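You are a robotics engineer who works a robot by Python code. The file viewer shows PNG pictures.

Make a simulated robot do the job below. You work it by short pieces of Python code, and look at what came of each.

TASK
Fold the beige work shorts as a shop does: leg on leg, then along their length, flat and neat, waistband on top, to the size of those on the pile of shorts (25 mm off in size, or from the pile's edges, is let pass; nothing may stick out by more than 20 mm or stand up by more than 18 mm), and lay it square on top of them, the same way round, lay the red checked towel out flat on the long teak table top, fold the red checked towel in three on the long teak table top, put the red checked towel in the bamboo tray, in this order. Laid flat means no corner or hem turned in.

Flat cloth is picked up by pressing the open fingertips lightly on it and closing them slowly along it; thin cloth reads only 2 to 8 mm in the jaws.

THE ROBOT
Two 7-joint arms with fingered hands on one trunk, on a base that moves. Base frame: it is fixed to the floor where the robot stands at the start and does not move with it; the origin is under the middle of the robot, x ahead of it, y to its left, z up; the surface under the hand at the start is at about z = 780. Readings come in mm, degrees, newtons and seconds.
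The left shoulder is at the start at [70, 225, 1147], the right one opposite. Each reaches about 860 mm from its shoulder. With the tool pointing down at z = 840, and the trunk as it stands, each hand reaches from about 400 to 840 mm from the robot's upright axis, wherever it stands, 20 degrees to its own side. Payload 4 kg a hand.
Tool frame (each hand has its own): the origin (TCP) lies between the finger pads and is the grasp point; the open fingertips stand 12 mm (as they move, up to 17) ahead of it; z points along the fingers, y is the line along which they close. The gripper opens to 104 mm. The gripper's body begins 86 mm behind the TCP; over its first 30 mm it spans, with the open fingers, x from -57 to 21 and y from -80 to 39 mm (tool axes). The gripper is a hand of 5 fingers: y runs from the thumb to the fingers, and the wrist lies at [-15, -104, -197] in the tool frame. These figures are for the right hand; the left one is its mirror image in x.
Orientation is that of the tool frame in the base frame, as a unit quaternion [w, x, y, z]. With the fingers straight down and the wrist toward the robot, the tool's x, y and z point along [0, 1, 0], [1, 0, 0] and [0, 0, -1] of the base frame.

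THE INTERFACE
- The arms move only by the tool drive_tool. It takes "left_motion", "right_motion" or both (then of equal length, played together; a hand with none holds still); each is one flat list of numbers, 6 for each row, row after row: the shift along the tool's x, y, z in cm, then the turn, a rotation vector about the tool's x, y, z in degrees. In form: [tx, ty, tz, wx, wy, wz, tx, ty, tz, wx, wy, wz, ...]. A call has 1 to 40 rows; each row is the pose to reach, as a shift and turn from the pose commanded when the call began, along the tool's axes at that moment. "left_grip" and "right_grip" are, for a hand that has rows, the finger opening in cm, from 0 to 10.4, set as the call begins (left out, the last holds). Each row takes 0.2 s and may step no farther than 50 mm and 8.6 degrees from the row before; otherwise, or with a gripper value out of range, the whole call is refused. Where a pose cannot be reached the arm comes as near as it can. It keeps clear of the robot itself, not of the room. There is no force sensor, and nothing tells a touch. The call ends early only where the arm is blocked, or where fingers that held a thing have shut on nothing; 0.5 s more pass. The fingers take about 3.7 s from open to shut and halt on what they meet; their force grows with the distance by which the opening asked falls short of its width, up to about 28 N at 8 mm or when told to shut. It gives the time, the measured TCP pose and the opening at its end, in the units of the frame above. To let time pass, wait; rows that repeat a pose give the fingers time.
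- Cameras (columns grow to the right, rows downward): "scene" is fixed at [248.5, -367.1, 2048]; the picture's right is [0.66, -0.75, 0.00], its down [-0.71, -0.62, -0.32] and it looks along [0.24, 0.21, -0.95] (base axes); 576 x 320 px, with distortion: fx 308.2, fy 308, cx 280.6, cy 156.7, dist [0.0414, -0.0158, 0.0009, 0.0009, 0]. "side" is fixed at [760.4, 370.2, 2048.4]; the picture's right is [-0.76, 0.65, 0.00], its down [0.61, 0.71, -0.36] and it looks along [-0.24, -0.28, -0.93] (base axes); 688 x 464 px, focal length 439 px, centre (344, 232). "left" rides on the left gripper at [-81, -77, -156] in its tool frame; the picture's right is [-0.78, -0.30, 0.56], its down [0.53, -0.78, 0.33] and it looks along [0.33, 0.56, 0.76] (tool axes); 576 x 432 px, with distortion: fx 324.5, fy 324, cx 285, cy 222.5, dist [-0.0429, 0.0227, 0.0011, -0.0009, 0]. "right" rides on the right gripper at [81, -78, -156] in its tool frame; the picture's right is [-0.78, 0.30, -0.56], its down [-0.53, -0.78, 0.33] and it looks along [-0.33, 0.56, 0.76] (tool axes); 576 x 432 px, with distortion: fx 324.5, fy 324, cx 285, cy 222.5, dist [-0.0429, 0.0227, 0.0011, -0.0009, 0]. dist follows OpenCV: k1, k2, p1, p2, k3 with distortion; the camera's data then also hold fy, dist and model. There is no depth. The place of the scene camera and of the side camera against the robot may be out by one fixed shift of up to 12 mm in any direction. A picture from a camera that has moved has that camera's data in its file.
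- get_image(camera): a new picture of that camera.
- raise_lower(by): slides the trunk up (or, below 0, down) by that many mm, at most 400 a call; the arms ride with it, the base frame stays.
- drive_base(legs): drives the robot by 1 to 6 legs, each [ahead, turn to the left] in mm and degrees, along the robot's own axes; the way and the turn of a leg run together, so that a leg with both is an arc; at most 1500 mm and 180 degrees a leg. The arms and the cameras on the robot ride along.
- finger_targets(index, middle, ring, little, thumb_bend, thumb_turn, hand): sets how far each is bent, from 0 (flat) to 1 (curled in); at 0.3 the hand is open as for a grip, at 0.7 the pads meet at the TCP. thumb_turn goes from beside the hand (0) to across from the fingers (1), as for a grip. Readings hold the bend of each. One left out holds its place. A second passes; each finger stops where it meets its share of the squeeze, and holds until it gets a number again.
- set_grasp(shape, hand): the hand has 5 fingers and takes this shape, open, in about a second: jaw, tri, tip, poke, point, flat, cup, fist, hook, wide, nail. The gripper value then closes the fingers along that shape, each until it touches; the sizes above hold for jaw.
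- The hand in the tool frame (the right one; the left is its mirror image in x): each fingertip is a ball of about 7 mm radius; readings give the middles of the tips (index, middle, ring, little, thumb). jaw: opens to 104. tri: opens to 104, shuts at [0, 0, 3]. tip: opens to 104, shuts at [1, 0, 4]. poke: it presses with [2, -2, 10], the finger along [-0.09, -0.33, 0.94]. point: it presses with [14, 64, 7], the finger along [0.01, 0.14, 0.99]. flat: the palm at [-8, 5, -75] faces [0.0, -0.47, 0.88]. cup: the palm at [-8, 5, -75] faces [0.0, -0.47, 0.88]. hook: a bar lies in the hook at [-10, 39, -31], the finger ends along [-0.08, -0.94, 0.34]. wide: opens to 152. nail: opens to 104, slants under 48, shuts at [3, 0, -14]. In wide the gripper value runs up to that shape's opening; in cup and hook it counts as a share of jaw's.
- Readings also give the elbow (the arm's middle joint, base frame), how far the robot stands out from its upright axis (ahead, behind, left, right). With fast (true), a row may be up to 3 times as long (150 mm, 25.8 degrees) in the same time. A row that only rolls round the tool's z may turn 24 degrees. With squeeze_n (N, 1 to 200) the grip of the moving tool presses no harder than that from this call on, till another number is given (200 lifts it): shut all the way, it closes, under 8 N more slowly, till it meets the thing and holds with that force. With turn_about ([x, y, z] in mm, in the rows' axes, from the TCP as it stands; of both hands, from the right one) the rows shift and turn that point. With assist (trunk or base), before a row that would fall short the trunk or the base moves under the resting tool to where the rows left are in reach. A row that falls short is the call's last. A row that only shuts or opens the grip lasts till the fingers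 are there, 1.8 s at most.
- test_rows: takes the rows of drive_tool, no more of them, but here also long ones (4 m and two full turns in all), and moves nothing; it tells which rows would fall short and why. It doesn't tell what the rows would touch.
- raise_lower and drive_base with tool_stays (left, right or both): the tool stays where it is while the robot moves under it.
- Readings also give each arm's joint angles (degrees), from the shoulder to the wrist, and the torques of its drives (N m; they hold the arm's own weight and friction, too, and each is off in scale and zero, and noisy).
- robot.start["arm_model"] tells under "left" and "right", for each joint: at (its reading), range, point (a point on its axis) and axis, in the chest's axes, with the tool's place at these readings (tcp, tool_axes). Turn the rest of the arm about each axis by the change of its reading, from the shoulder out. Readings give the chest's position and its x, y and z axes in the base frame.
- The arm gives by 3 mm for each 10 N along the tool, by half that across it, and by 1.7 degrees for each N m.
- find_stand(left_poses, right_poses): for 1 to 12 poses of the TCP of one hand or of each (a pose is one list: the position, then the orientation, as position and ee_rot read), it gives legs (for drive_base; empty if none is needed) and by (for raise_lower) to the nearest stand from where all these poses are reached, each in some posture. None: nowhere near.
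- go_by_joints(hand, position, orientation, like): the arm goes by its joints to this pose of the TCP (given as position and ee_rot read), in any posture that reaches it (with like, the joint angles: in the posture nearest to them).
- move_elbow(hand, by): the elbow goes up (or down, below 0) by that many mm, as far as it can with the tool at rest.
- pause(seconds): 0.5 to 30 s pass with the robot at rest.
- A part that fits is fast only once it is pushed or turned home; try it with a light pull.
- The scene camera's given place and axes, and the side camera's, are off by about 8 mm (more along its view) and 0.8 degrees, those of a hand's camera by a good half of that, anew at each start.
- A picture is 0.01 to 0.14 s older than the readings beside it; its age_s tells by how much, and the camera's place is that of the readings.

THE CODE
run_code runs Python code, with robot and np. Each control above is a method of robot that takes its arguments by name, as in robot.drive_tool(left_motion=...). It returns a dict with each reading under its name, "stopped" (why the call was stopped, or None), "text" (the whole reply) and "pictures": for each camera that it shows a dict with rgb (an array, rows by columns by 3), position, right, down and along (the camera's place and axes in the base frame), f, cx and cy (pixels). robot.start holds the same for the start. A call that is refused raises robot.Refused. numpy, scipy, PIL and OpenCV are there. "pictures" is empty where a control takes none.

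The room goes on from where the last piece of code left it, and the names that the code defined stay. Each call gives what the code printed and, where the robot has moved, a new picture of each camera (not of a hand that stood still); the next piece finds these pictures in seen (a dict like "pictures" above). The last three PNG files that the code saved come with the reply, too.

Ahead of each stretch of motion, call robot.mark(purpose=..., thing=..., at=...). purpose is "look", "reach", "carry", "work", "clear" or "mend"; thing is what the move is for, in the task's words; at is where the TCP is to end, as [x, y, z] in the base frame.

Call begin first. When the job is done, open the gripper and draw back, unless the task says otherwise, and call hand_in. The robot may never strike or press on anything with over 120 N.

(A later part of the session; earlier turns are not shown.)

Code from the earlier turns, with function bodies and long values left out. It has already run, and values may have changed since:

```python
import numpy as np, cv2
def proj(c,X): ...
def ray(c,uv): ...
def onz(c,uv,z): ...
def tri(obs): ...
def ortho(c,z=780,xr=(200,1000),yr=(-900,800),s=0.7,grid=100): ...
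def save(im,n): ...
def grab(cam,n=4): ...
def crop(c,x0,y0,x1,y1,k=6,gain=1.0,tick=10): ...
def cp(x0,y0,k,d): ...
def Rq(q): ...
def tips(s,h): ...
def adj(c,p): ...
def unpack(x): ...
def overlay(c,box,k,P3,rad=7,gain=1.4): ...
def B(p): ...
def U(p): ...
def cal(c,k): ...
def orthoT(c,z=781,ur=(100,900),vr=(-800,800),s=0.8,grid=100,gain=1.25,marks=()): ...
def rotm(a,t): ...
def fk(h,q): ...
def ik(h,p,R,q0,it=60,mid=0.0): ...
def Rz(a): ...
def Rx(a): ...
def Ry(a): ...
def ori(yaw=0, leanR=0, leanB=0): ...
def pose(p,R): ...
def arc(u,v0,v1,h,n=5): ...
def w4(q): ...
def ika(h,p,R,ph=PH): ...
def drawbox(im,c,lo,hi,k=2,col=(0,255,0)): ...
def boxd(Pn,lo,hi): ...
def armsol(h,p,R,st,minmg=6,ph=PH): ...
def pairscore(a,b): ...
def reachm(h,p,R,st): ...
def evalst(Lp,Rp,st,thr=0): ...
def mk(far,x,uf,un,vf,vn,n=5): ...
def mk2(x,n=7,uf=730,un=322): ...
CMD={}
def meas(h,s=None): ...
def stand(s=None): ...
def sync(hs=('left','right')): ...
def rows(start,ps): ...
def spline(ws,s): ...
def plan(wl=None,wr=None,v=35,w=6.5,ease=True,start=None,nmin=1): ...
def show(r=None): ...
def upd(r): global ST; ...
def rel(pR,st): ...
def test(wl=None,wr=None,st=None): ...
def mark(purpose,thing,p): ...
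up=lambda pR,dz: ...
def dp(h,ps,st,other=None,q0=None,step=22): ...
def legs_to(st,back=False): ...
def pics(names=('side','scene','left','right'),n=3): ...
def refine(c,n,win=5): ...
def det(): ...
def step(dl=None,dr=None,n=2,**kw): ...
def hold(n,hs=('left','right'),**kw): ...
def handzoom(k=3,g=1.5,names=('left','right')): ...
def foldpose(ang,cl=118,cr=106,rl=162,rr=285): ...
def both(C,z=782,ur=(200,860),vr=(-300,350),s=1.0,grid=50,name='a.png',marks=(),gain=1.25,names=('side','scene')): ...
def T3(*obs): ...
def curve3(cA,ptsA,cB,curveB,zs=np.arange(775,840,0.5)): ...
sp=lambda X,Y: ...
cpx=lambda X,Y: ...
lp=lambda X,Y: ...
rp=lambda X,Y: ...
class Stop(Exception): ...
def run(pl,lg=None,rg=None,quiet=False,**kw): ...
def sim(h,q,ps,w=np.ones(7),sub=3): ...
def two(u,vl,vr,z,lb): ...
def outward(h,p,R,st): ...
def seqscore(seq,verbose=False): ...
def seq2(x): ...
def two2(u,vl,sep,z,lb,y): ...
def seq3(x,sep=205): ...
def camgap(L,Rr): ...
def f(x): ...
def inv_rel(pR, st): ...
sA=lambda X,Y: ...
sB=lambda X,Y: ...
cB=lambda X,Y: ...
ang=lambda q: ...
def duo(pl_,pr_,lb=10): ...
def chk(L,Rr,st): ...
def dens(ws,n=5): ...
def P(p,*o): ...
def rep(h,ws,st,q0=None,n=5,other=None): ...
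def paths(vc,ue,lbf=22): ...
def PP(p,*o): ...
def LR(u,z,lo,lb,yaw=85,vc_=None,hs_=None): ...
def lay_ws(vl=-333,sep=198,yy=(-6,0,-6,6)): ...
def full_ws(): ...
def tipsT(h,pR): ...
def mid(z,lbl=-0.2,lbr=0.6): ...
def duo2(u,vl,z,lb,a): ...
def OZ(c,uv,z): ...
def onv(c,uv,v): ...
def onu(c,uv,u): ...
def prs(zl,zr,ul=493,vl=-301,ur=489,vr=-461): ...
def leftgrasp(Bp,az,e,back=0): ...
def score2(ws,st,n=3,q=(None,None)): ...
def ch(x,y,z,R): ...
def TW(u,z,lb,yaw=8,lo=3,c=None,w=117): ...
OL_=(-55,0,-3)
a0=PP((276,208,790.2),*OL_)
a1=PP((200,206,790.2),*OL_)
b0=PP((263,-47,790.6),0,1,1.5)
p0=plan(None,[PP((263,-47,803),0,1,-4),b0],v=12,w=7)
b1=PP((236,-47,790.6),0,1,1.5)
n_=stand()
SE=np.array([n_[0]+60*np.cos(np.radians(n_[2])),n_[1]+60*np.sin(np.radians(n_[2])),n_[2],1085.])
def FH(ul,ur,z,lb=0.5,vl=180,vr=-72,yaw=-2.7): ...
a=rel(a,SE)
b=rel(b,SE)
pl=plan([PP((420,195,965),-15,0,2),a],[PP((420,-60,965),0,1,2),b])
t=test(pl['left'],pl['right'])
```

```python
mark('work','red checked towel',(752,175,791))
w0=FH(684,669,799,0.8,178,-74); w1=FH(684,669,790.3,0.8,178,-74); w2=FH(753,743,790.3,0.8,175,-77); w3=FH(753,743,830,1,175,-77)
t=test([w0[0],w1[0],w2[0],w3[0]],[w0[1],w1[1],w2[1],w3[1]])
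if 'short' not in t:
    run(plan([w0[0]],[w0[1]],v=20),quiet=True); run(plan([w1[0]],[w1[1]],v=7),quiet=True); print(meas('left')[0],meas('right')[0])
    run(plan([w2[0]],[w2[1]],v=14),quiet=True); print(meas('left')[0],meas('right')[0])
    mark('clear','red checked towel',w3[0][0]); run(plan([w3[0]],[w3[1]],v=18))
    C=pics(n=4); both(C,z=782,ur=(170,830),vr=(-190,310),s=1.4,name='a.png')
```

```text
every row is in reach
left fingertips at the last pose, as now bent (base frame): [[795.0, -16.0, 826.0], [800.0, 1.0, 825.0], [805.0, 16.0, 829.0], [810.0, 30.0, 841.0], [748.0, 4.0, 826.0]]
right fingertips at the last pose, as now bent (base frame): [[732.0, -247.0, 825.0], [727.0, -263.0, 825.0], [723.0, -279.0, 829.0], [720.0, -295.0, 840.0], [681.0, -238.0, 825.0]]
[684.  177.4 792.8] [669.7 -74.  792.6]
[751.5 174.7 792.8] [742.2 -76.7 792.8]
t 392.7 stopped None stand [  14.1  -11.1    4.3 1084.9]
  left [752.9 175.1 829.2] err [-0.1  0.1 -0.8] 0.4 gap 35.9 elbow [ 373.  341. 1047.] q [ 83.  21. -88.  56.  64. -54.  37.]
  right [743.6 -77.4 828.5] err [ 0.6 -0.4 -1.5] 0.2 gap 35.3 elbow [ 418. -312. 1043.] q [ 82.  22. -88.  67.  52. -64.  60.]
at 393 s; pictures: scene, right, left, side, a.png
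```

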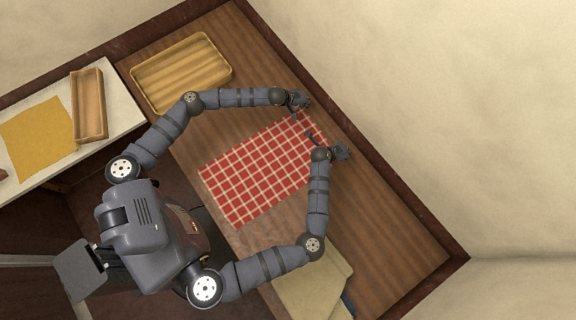

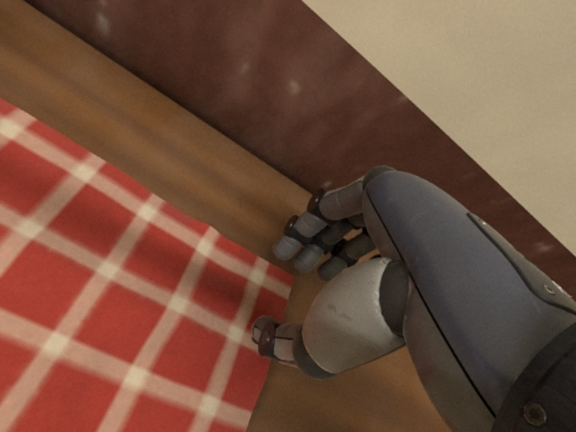

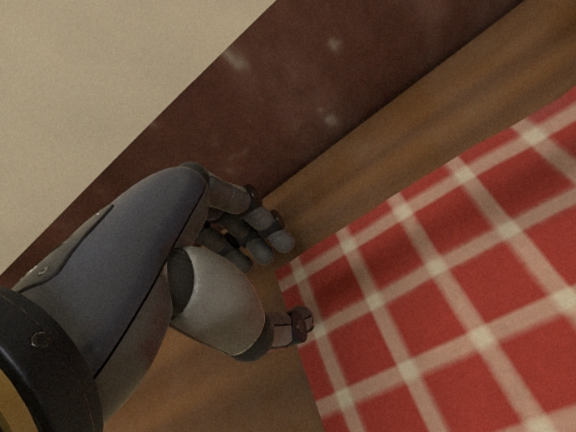

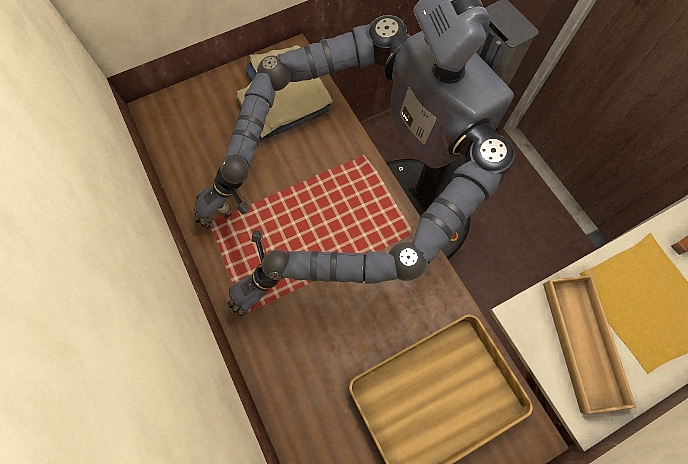

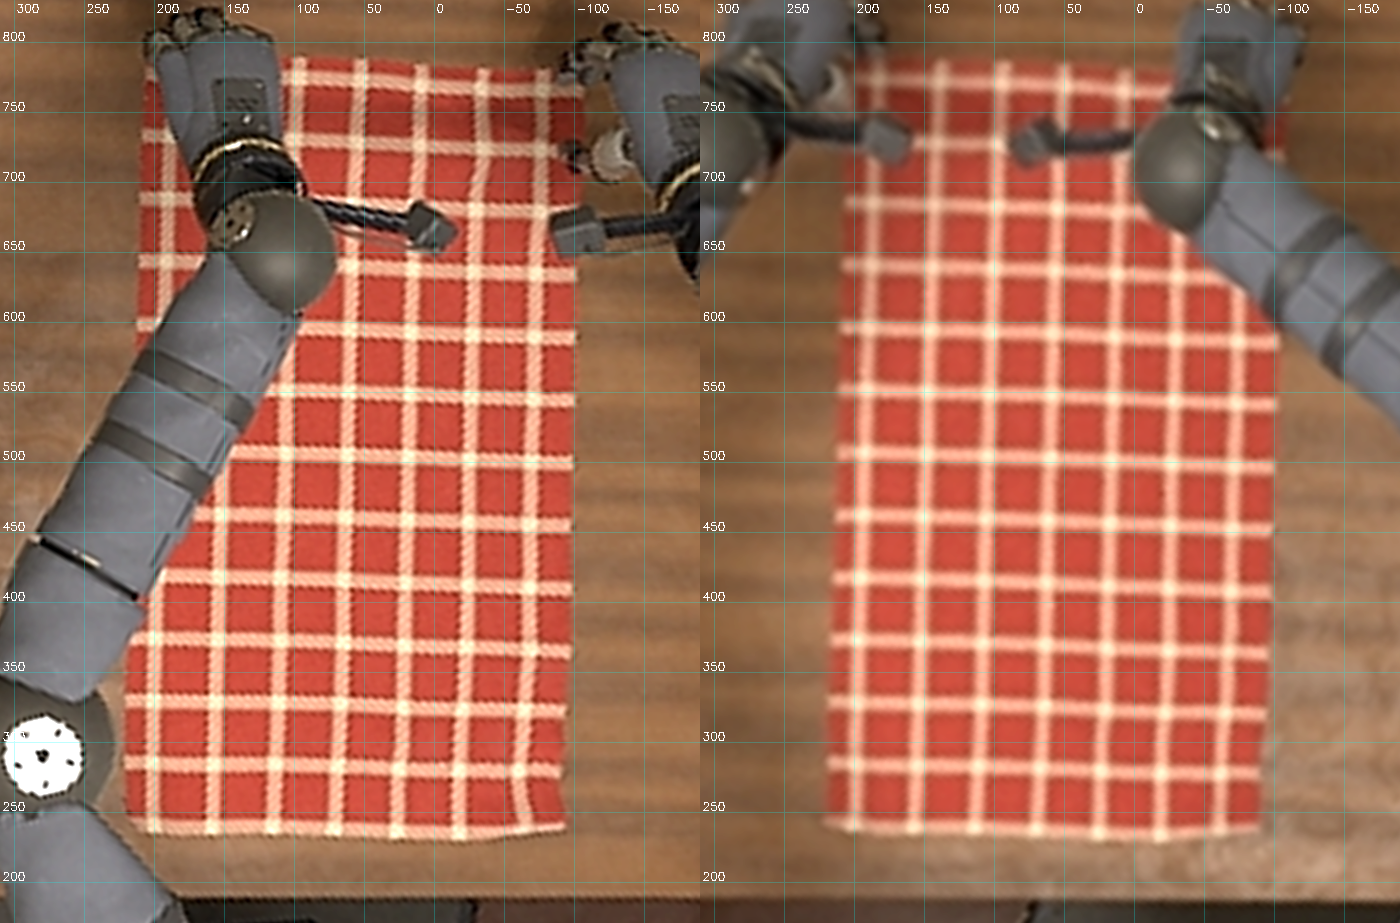

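```python
upd(robot.pause(seconds=2.0))
C=pics(n=6)
save(np.hstack([crop(C['side'],335,145,395,205,13,1.2),crop(C['scene'],205,185,265,245,13,1.2)]),'c.png')
save(np.hstack([orthoT(C[k],z=781,ur=(660,830),vr=(-150,250),s=2.2,grid=50) for k in ('left','right')]),'b.png')
```

```text
at 395 s; pictures: scene, side, c.png, b.png
```

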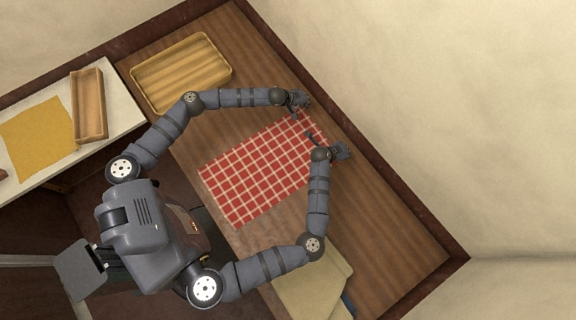

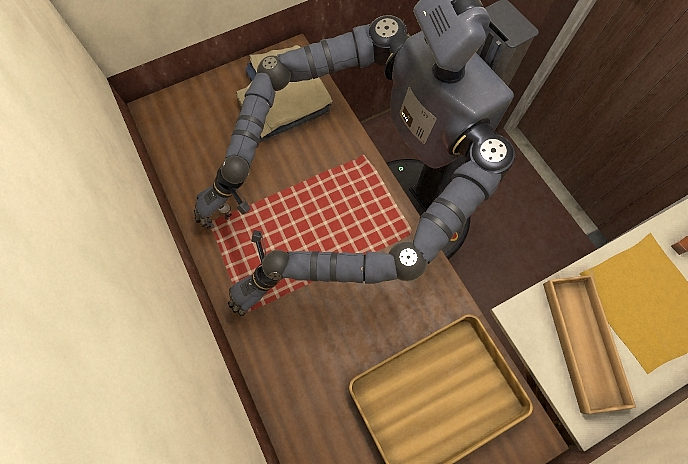

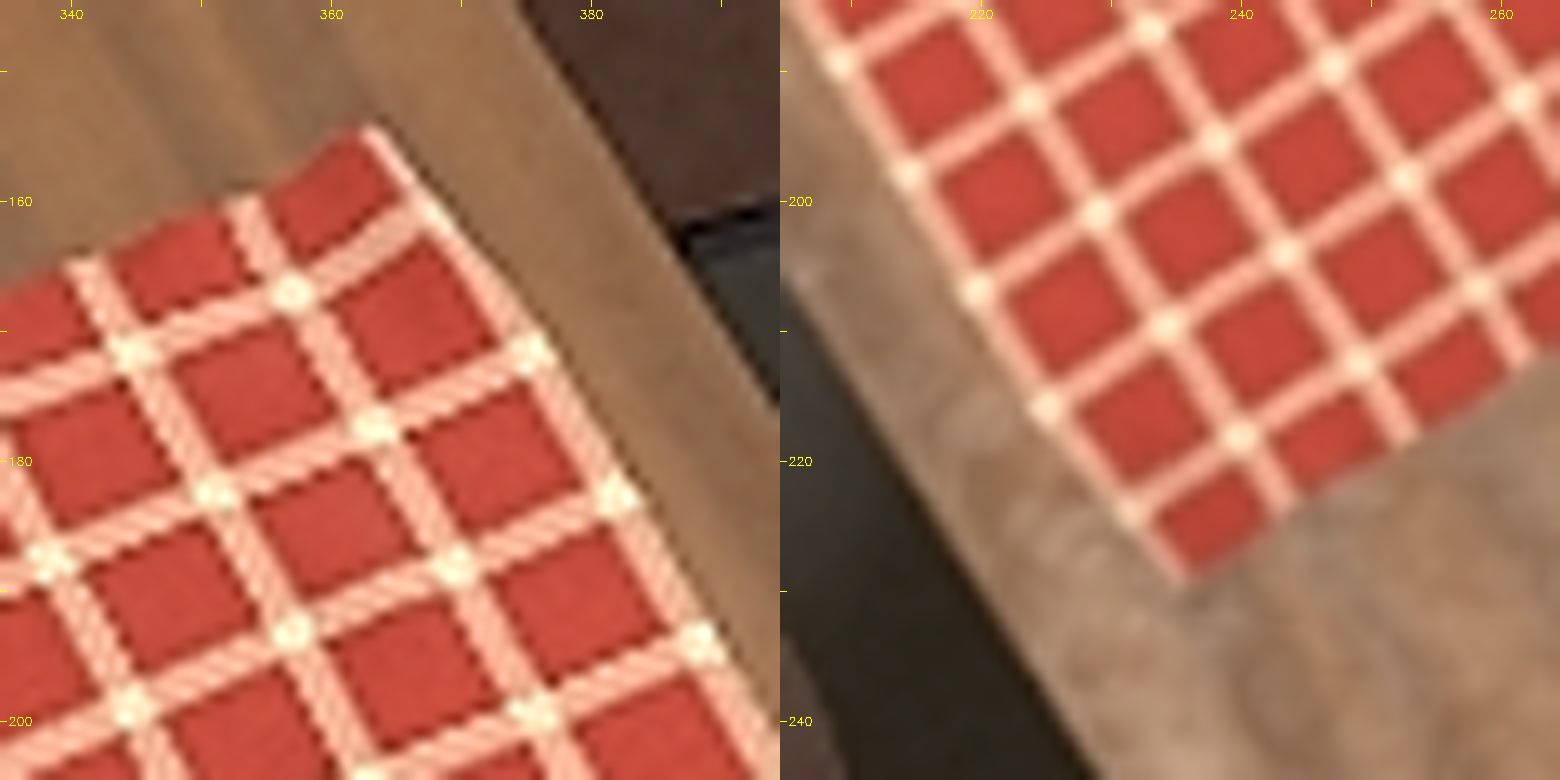

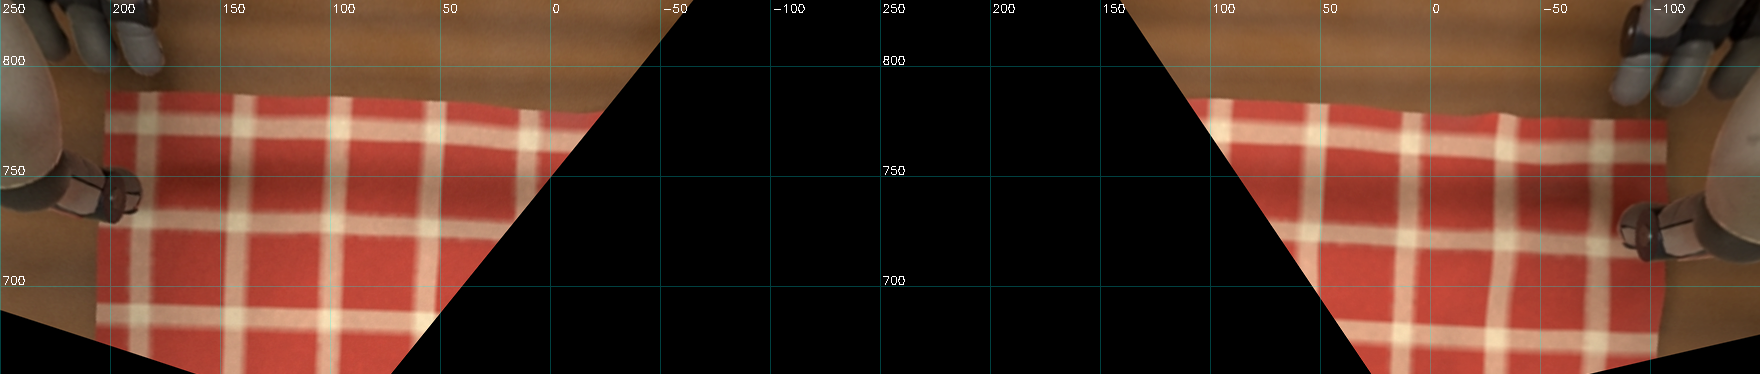

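```python
import inspect
print(stand()); show()
```

```text
[  14.4  -11.     4.3 1085. ]
t 394.7 stopped None stand [  14.4  -11.     4.3 1085. ]
  left [753.1 175.2 828.4] err [ 0.1  0.2 -1.6] 0.5 gap 35.9 elbow [ 373.  341. 1047.] q [ 83.  21. -88.  56.  64. -54.  37.]
  right [743.1 -76.8 828.6] err [ 0.1  0.2 -1.4] 0.4 gap 35.3 elbow [ 418. -312. 1043.] q [ 82.  22. -88.  67.  52. -64.  60.]
at 395 s; pictures: none, as the robot has not moved
```

```python
C=pics(); both(C,ur=(180,880),vr=(-250,350),s=1.0)
save(np.hstack([C['left']['rgb'],C['right']['rgb']]),'b.png')
save(C['side']['rgb'],'c.png')
```

```text
at 395 s; pictures: a.png, b.png, c.png
```

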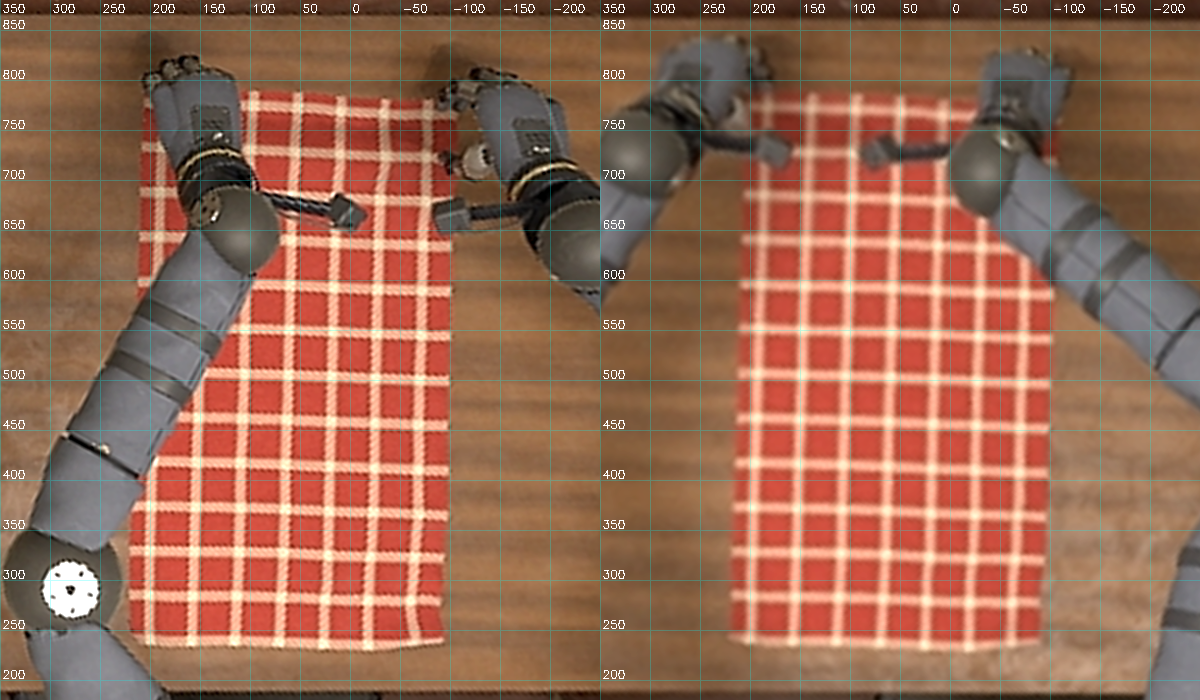

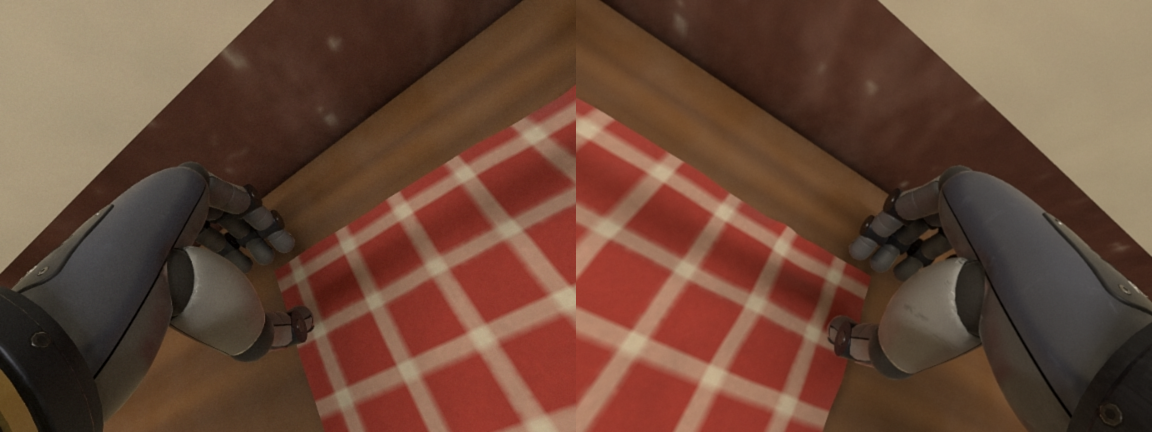

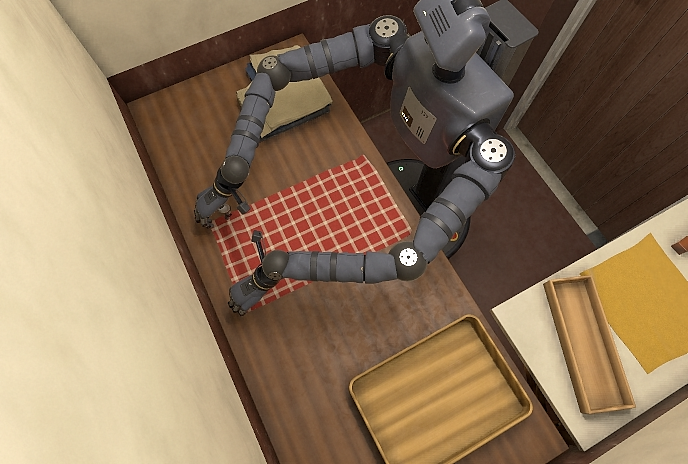

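```python
print('left corner',OZ(C['left'],(277,268),782),'edge',OZ(C['left'],(400,191),782),OZ(C['left'],(520,120),782),'side',OZ(C['left'],(315,420),782))
print('right corner',OZ(C['right'],(294,268),782),'edge',OZ(C['right'],(160,193),782),OZ(C['right'],(20,111),782),'side',OZ(C['right'],(255,420),782))
st=stand()
for lbe in (12,0,-8):
    W=[FH(772,760,789.7,0.5,178,-80),FH(635,623,905,lbe/2+0.2,184,-74),FH(505,493,802,lbe,189,-69),FH(420,408,797,lbe,192,-66)]
    print(lbe,score2(W,st),[round(camgap(*w)) for w in W])
    t=test([w[0] for w in W],[w[1] for w in W])
both(C,ur=(650,850),vr=(-150,250),s=1.6,names=('left','right'))
```

```text
left corner [788.6 198.  782. ] edge [784.8  89.7 782. ] [779.4   8.7 782. ] side [682.8 209.8 782. ]
right corner [ 781.  -104.4  782. ] edge [781.    8.9 782. ] [783.1  98.7 782. ] side [ 674.5 -106.2  782. ]
12 (-99, -99, 1) [102, 101, 101, 101]
every row is in reach
left fingertips at the last pose, as now bent (base frame): [[475.0, 77.0, 799.0], [481.0, 93.0, 799.0], [485.0, 109.0, 802.0], [487.0, 124.0, 814.0], [429.0, 96.0, 789.0]]
right fingertips at the last pose, as now bent (base frame): [[408.0, -159.0, 798.0], [404.0, -175.0, 798.0], [399.0, -191.0, 801.0], [394.0, -206.0, 813.0], [359.0, -151.0, 788.0]]
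0 (17, 18, 24) [102, 102, 102, 102]
every row is in reach
left fingertips at the last pose, as now bent (base frame): [[475.0, 77.0, 793.0], [481.0, 93.0, 793.0], [485.0, 108.0, 797.0], [490.0, 123.0, 808.0], [428.0, 97.0, 794.0]]
right fingertips at the last pose, as now bent (base frame): [[408.0, -159.0, 793.0], [403.0, -175.0, 792.0], [400.0, -191.0, 796.0], [396.0, -207.0, 808.0], [357.0, -150.0, 794.0]]
-8 (30, 29, 24) [102, 102, 102, 102]
every row is in reach
left fingertips at the last pose, as now bent (base frame): [[474.0, 77.0, 790.0], [480.0, 93.0, 789.0], [485.0, 108.0, 793.0], [492.0, 122.0, 804.0], [428.0, 97.0, 798.0]]
right fingertips at the last pose, as now bent (base frame): [[407.0, -158.0, 789.0], [403.0, -175.0, 789.0], [400.0, -191.0, 793.0], [398.0, -207.0, 804.0], [357.0, -150.0, 797.0]]
at 395 s; pictures: scene, side, a.png
```

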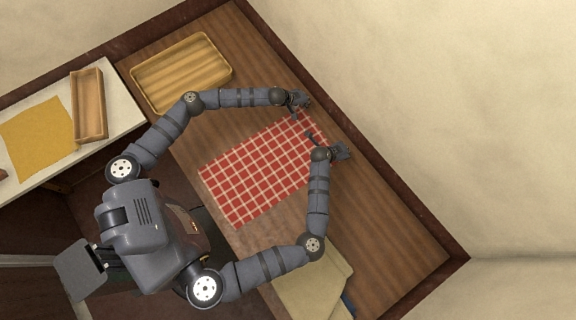

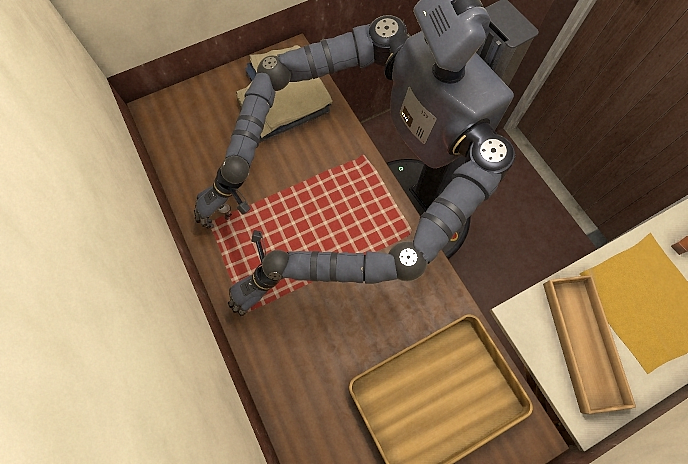

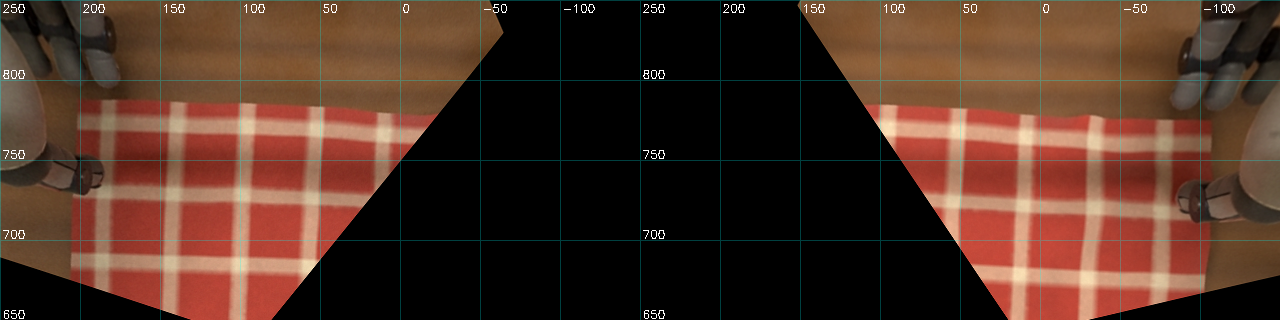

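```python
mark('reach','red checked towel',(772,176,790))
W=[FH(771,759,806,0.5,176,-80),FH(772,760,789.8,0.5,176,-80)]
run(plan([w[0] for w in W],[w[1] for w in W],v=18),lg=42,rg=42)
det()
hold(1,lg=0,rg=0)
det()
C=handzoom()
```

```text
t 396.0 stopped None stand [  12.9  -11.1    4.3 1086.1]
  left [771.5 175.7 792.4] err [-0.5 -0.3  2.6] 0.2 gap 41.2 elbow [ 380.  309. 1028.] q [ 80.  15. -87.  44.  66. -49.  30.]
  right [760.5 -79.4 792.7] err [0.5 0.6 2.9] 0.2 gap 40.7 elbow [ 421. -293. 1029.] q [ 80.  19. -89.  58.  52. -58.  58.]
   left [[-6.0, 28.0, 3.7], [10.6, 28.7, 3.6], [26.4, 29.3, 0.0], [1.3, -28.1, 2.8]] [17.86, -0.52, 6.21, 1.25, -0.21, 0.13, -0.17]
   right [[4.8, 27.4, 4.3], [-11.2, 27.7, 4.2], [-27.0, 29.0, 0.2], [0.1, -29.8, 2.8]] [12.84, -0.01, 4.65, 0.41, -0.24, 0.15, -0.03]
t 398.5 stopped None stand [  12.7  -11.2    4.3 1085.9]
  left [771.9 175.4 793.1] err [-0.1 -0.6  3.3] 0.4 gap 0.0 elbow [ 380.  310. 1028.] q [ 80.  15. -87.  44.  65. -49.  30.]
  right [759.7 -79.4 793. ] err [-0.3  0.6  3.2] 0.3 gap 0.0 elbow [ 420. -294. 1029.] q [ 80.  19. -89.  59.  52. -58.  58.]
   left [[-6.1, 3.9, 4.3], [10.0, 1.4, 5.0], [27.2, -1.7, 1.5], [-1.7, -8.7, 3.4]] [16.94, -0.36, 5.9, 0.95, -0.29, 0.03, -0.05]
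   right [[6.8, 4.3, 3.4], [-11.8, -1.1, 1.7], [-27.9, 0.2, 0.5], [-2.1, -3.0, 1.9]] [12.77, 1.69, 4.48, 1.23, -0.38, 0.07, 0.06]
at 399 s; pictures: scene, right, left, side, h.png
```

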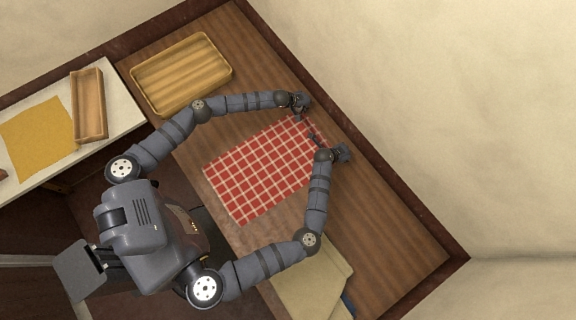

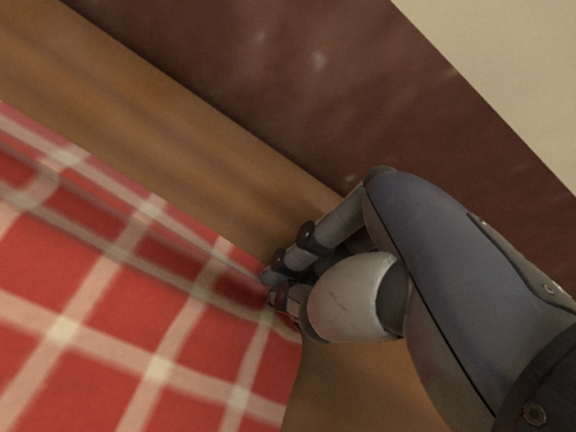

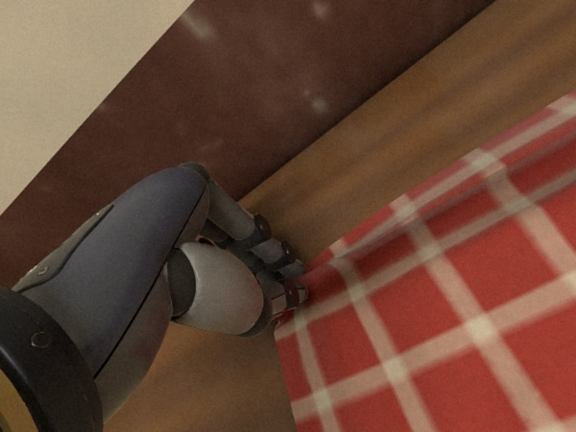

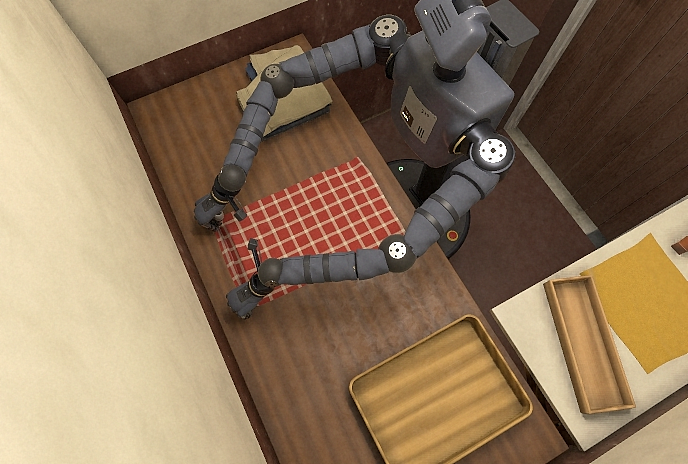

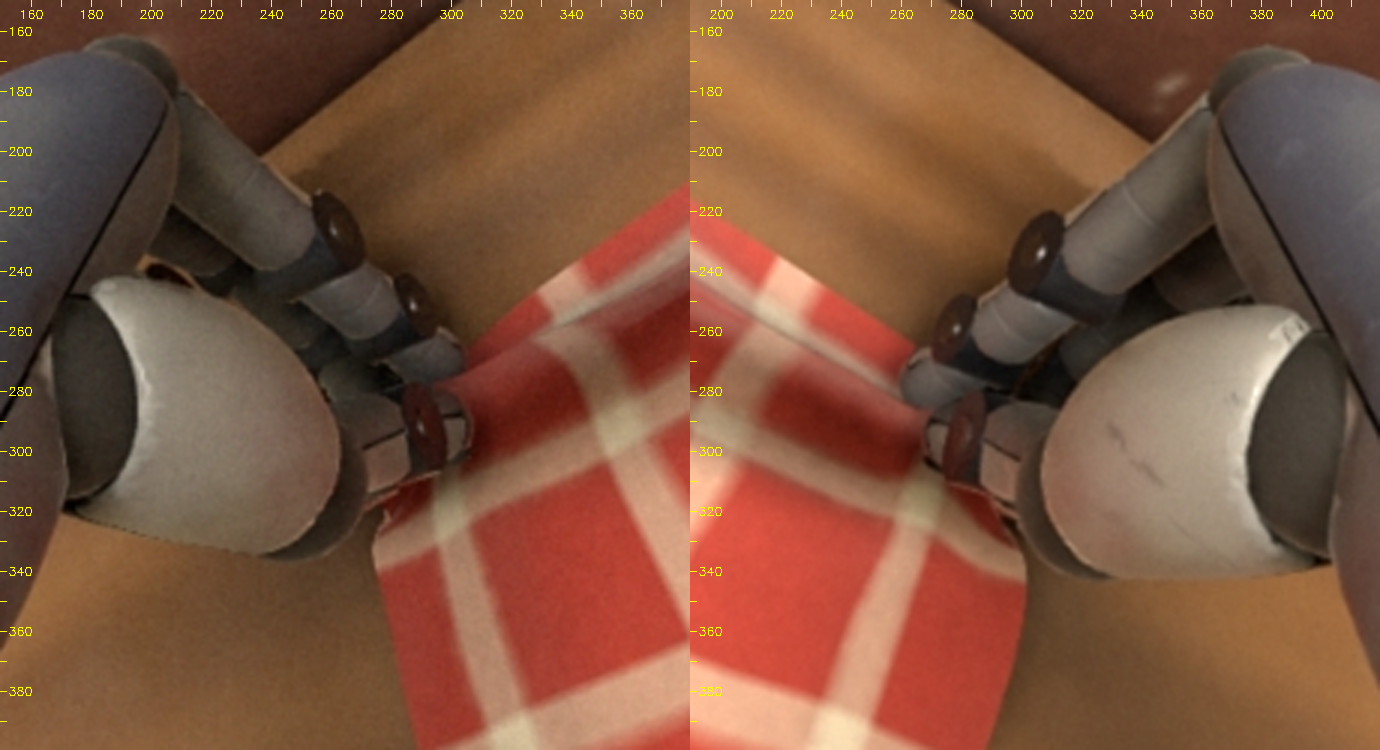

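```python
C=pics(); both(C,ur=(200,850),vr=(-200,300),s=1.3,grid=50)
both(C,ur=(600,850),vr=(-150,250),s=1.6,names=('left','right'),name='b.png')
```

```text
at 399 s; pictures: a.png, b.png
```

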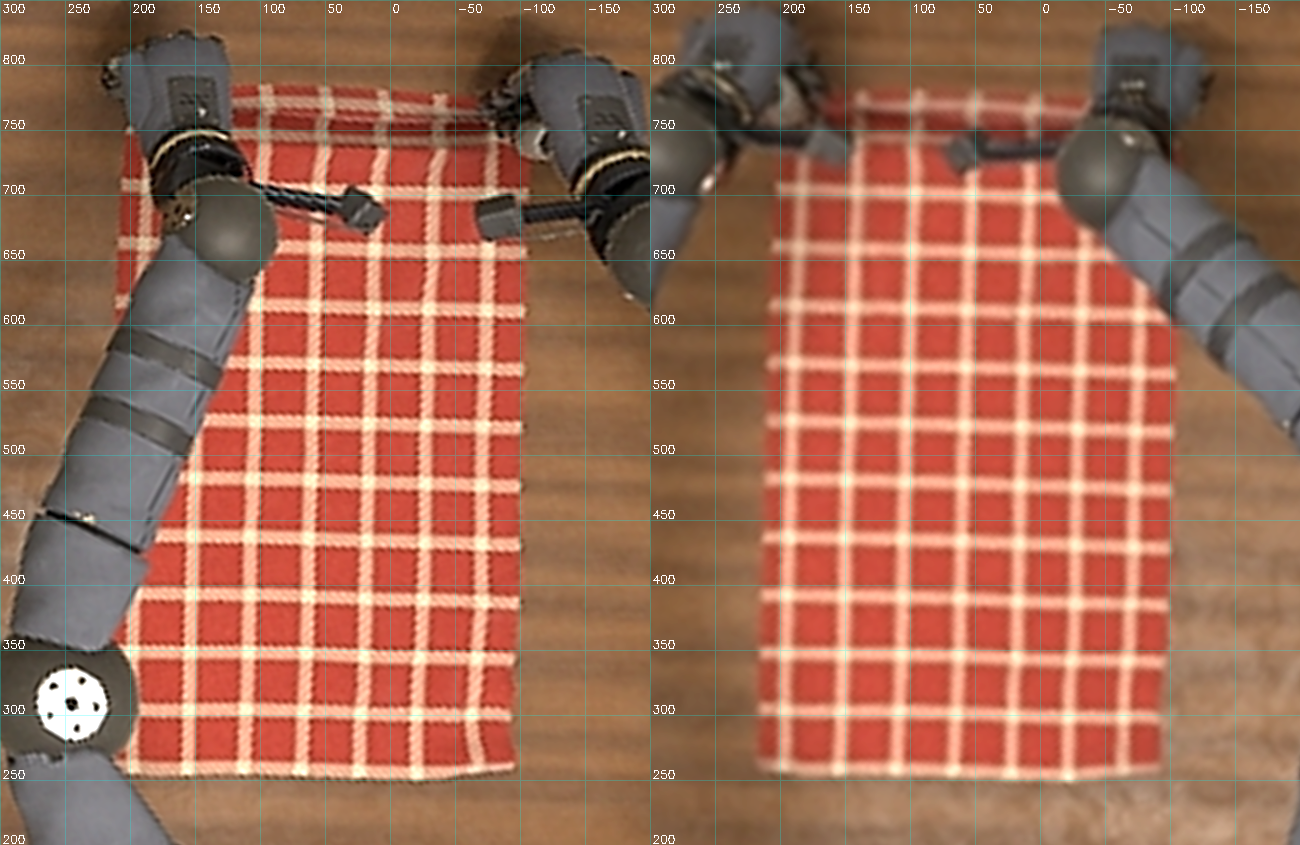

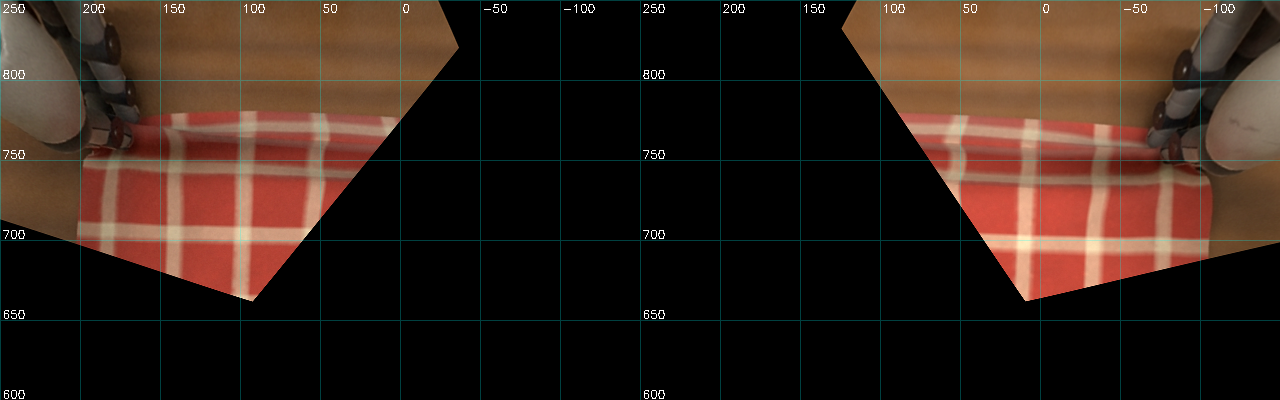

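```python
mark('work','red checked towel',(488,188,802))
W=[FH(742,730,824,0,177,-80),FH(690,679,872,-1,179,-78),FH(626,615,903,-3,182,-76,-2.4),FH(558,548,866,-5,185,-74,-2.2),FH(512,503,826,-7,187,-72,-2),FH(488,479,803,-8,188,-71,-2)]
run(plan([w[0] for w in W],[w[1] for w in W],v=28))
det()
C=handzoom(); C=pics(); both(C,ur=(200,750),vr=(-200,300),s=1.3,grid=50)
```

```text
t 402.0 stopped None stand [  14.1  -11.     4.3 1084.3]
  left [488.1 187.4 803. ] err [ 0.1 -0.6 -0. ] 0.2 gap 0.0 elbow [ 265.  481. 1049.] q [ 81.  52. -94. 121.  53. -71.  70.]
  right [478.5 -70.6 802.7] err [-0.5  0.4 -0.3] 0.3 gap 0.0 elbow [ 383. -394. 1032.] q [ 79.  37. -92. 123.  49. -88.  94.]
   left [[-6.1, 3.9, 4.3], [9.8, 0.3, 3.2], [27.2, -1.7, 1.5], [-0.3, -8.1, 3.7]] [12.29, 0.56, 8.55, 1.18, -0.63, -0.22, 0.02]
   right [[9.4, 3.8, 5.2], [-7.6, 1.0, 3.2], [-27.9, 0.2, 0.5], [0.0, 0.4, 1.3]] [10.86, 1.46, 6.41, 1.3, -0.54, -0.33, -0.12]
at 402 s; pictures: scene, right, left, side, h.png, a.png
```

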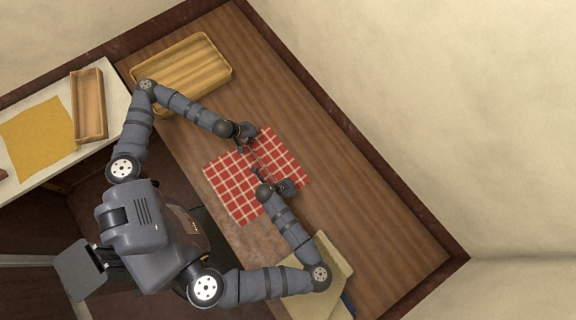

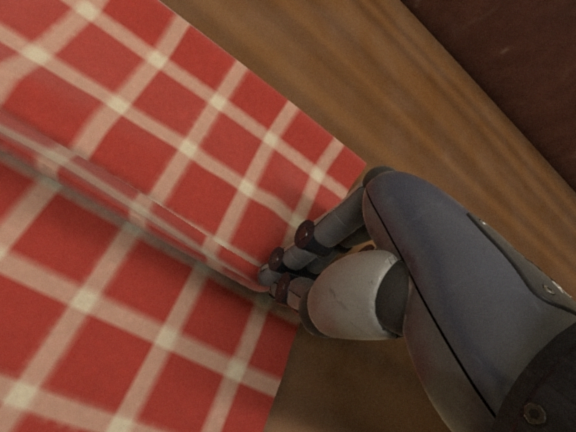

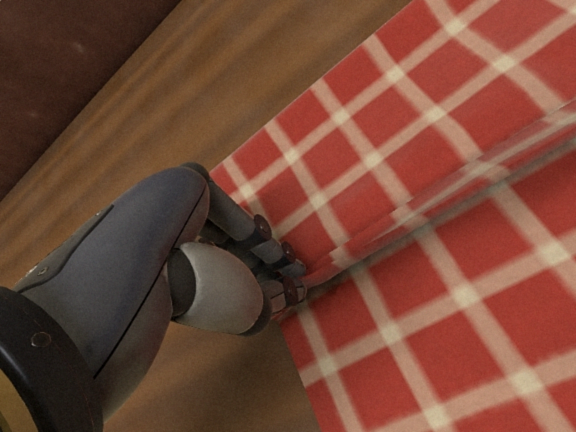

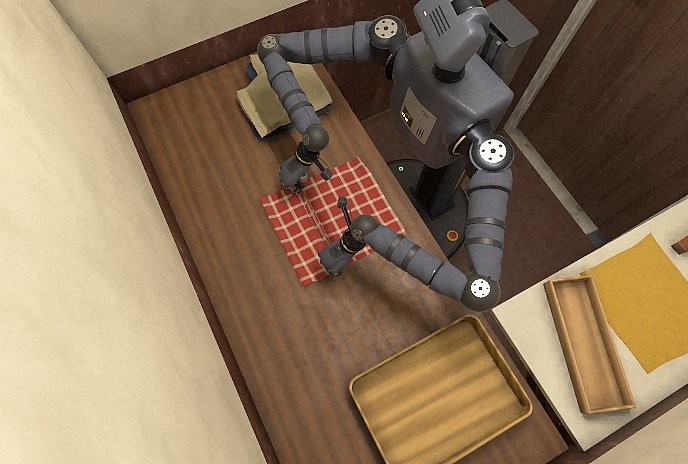

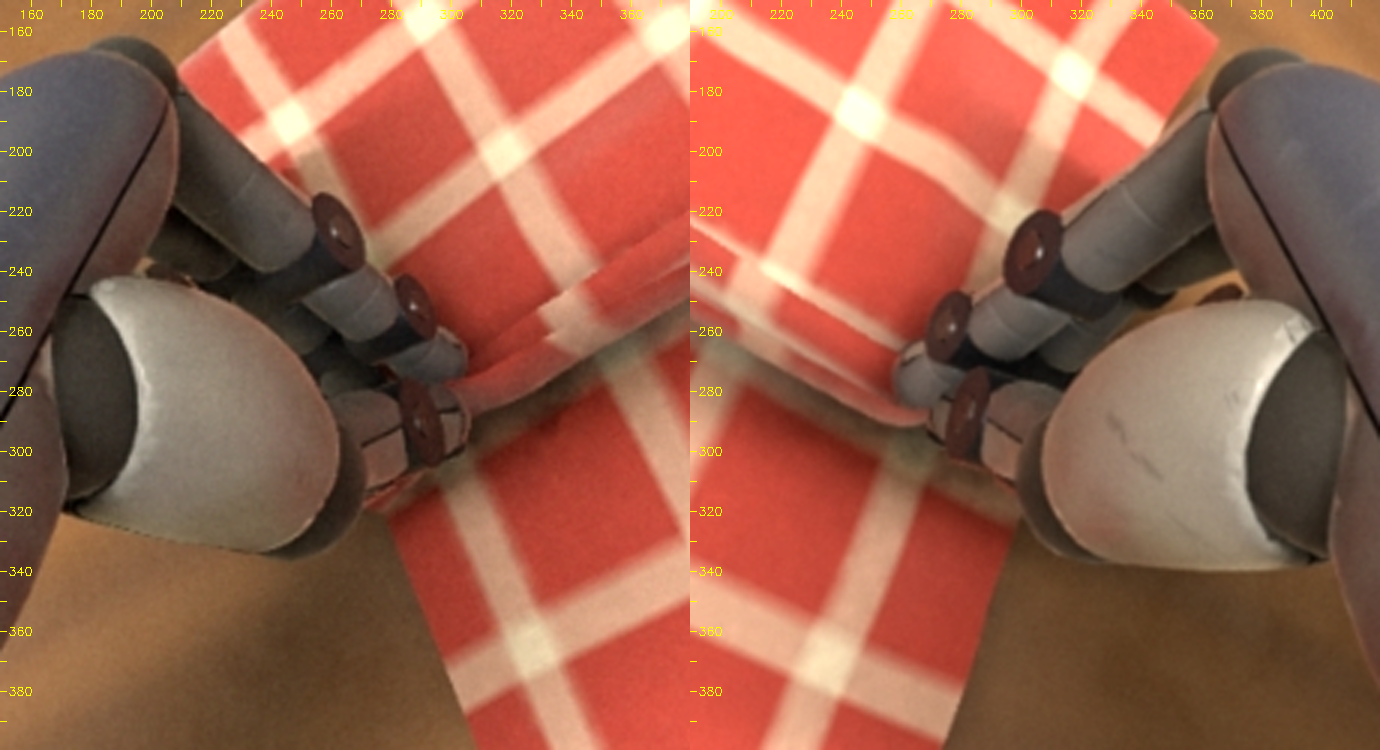

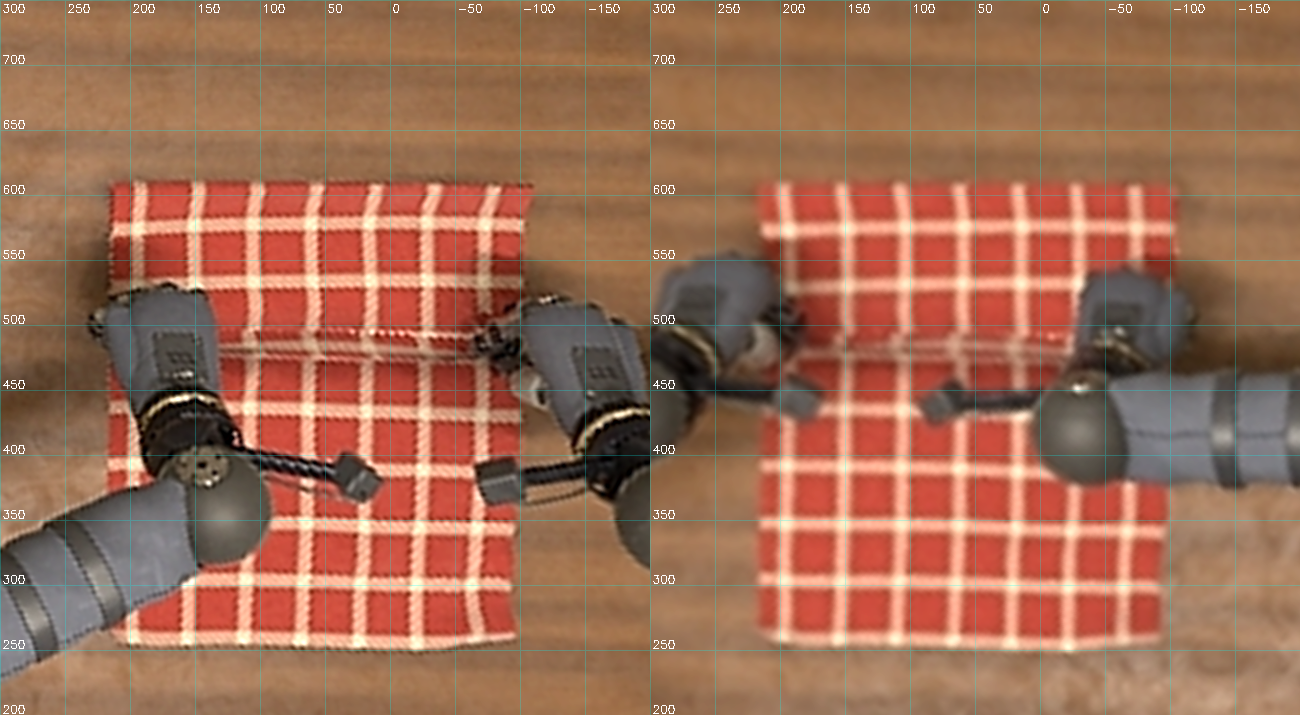

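```python
save(np.hstack([crop(C['side'],250,180,330,300,7,1.3),crop(C['side'],285,220,365,340,7,1.3)]),'a.png')
save(crop(C['scene'],240,110,330,200,9,1.3),'b.png')
both(C,z=790,ur=(400,680),vr=(-150,250),s=1.7,names=('left','right'),name='c.png')
```

```text
at 402 s; pictures: a.png, b.png, c.png
```

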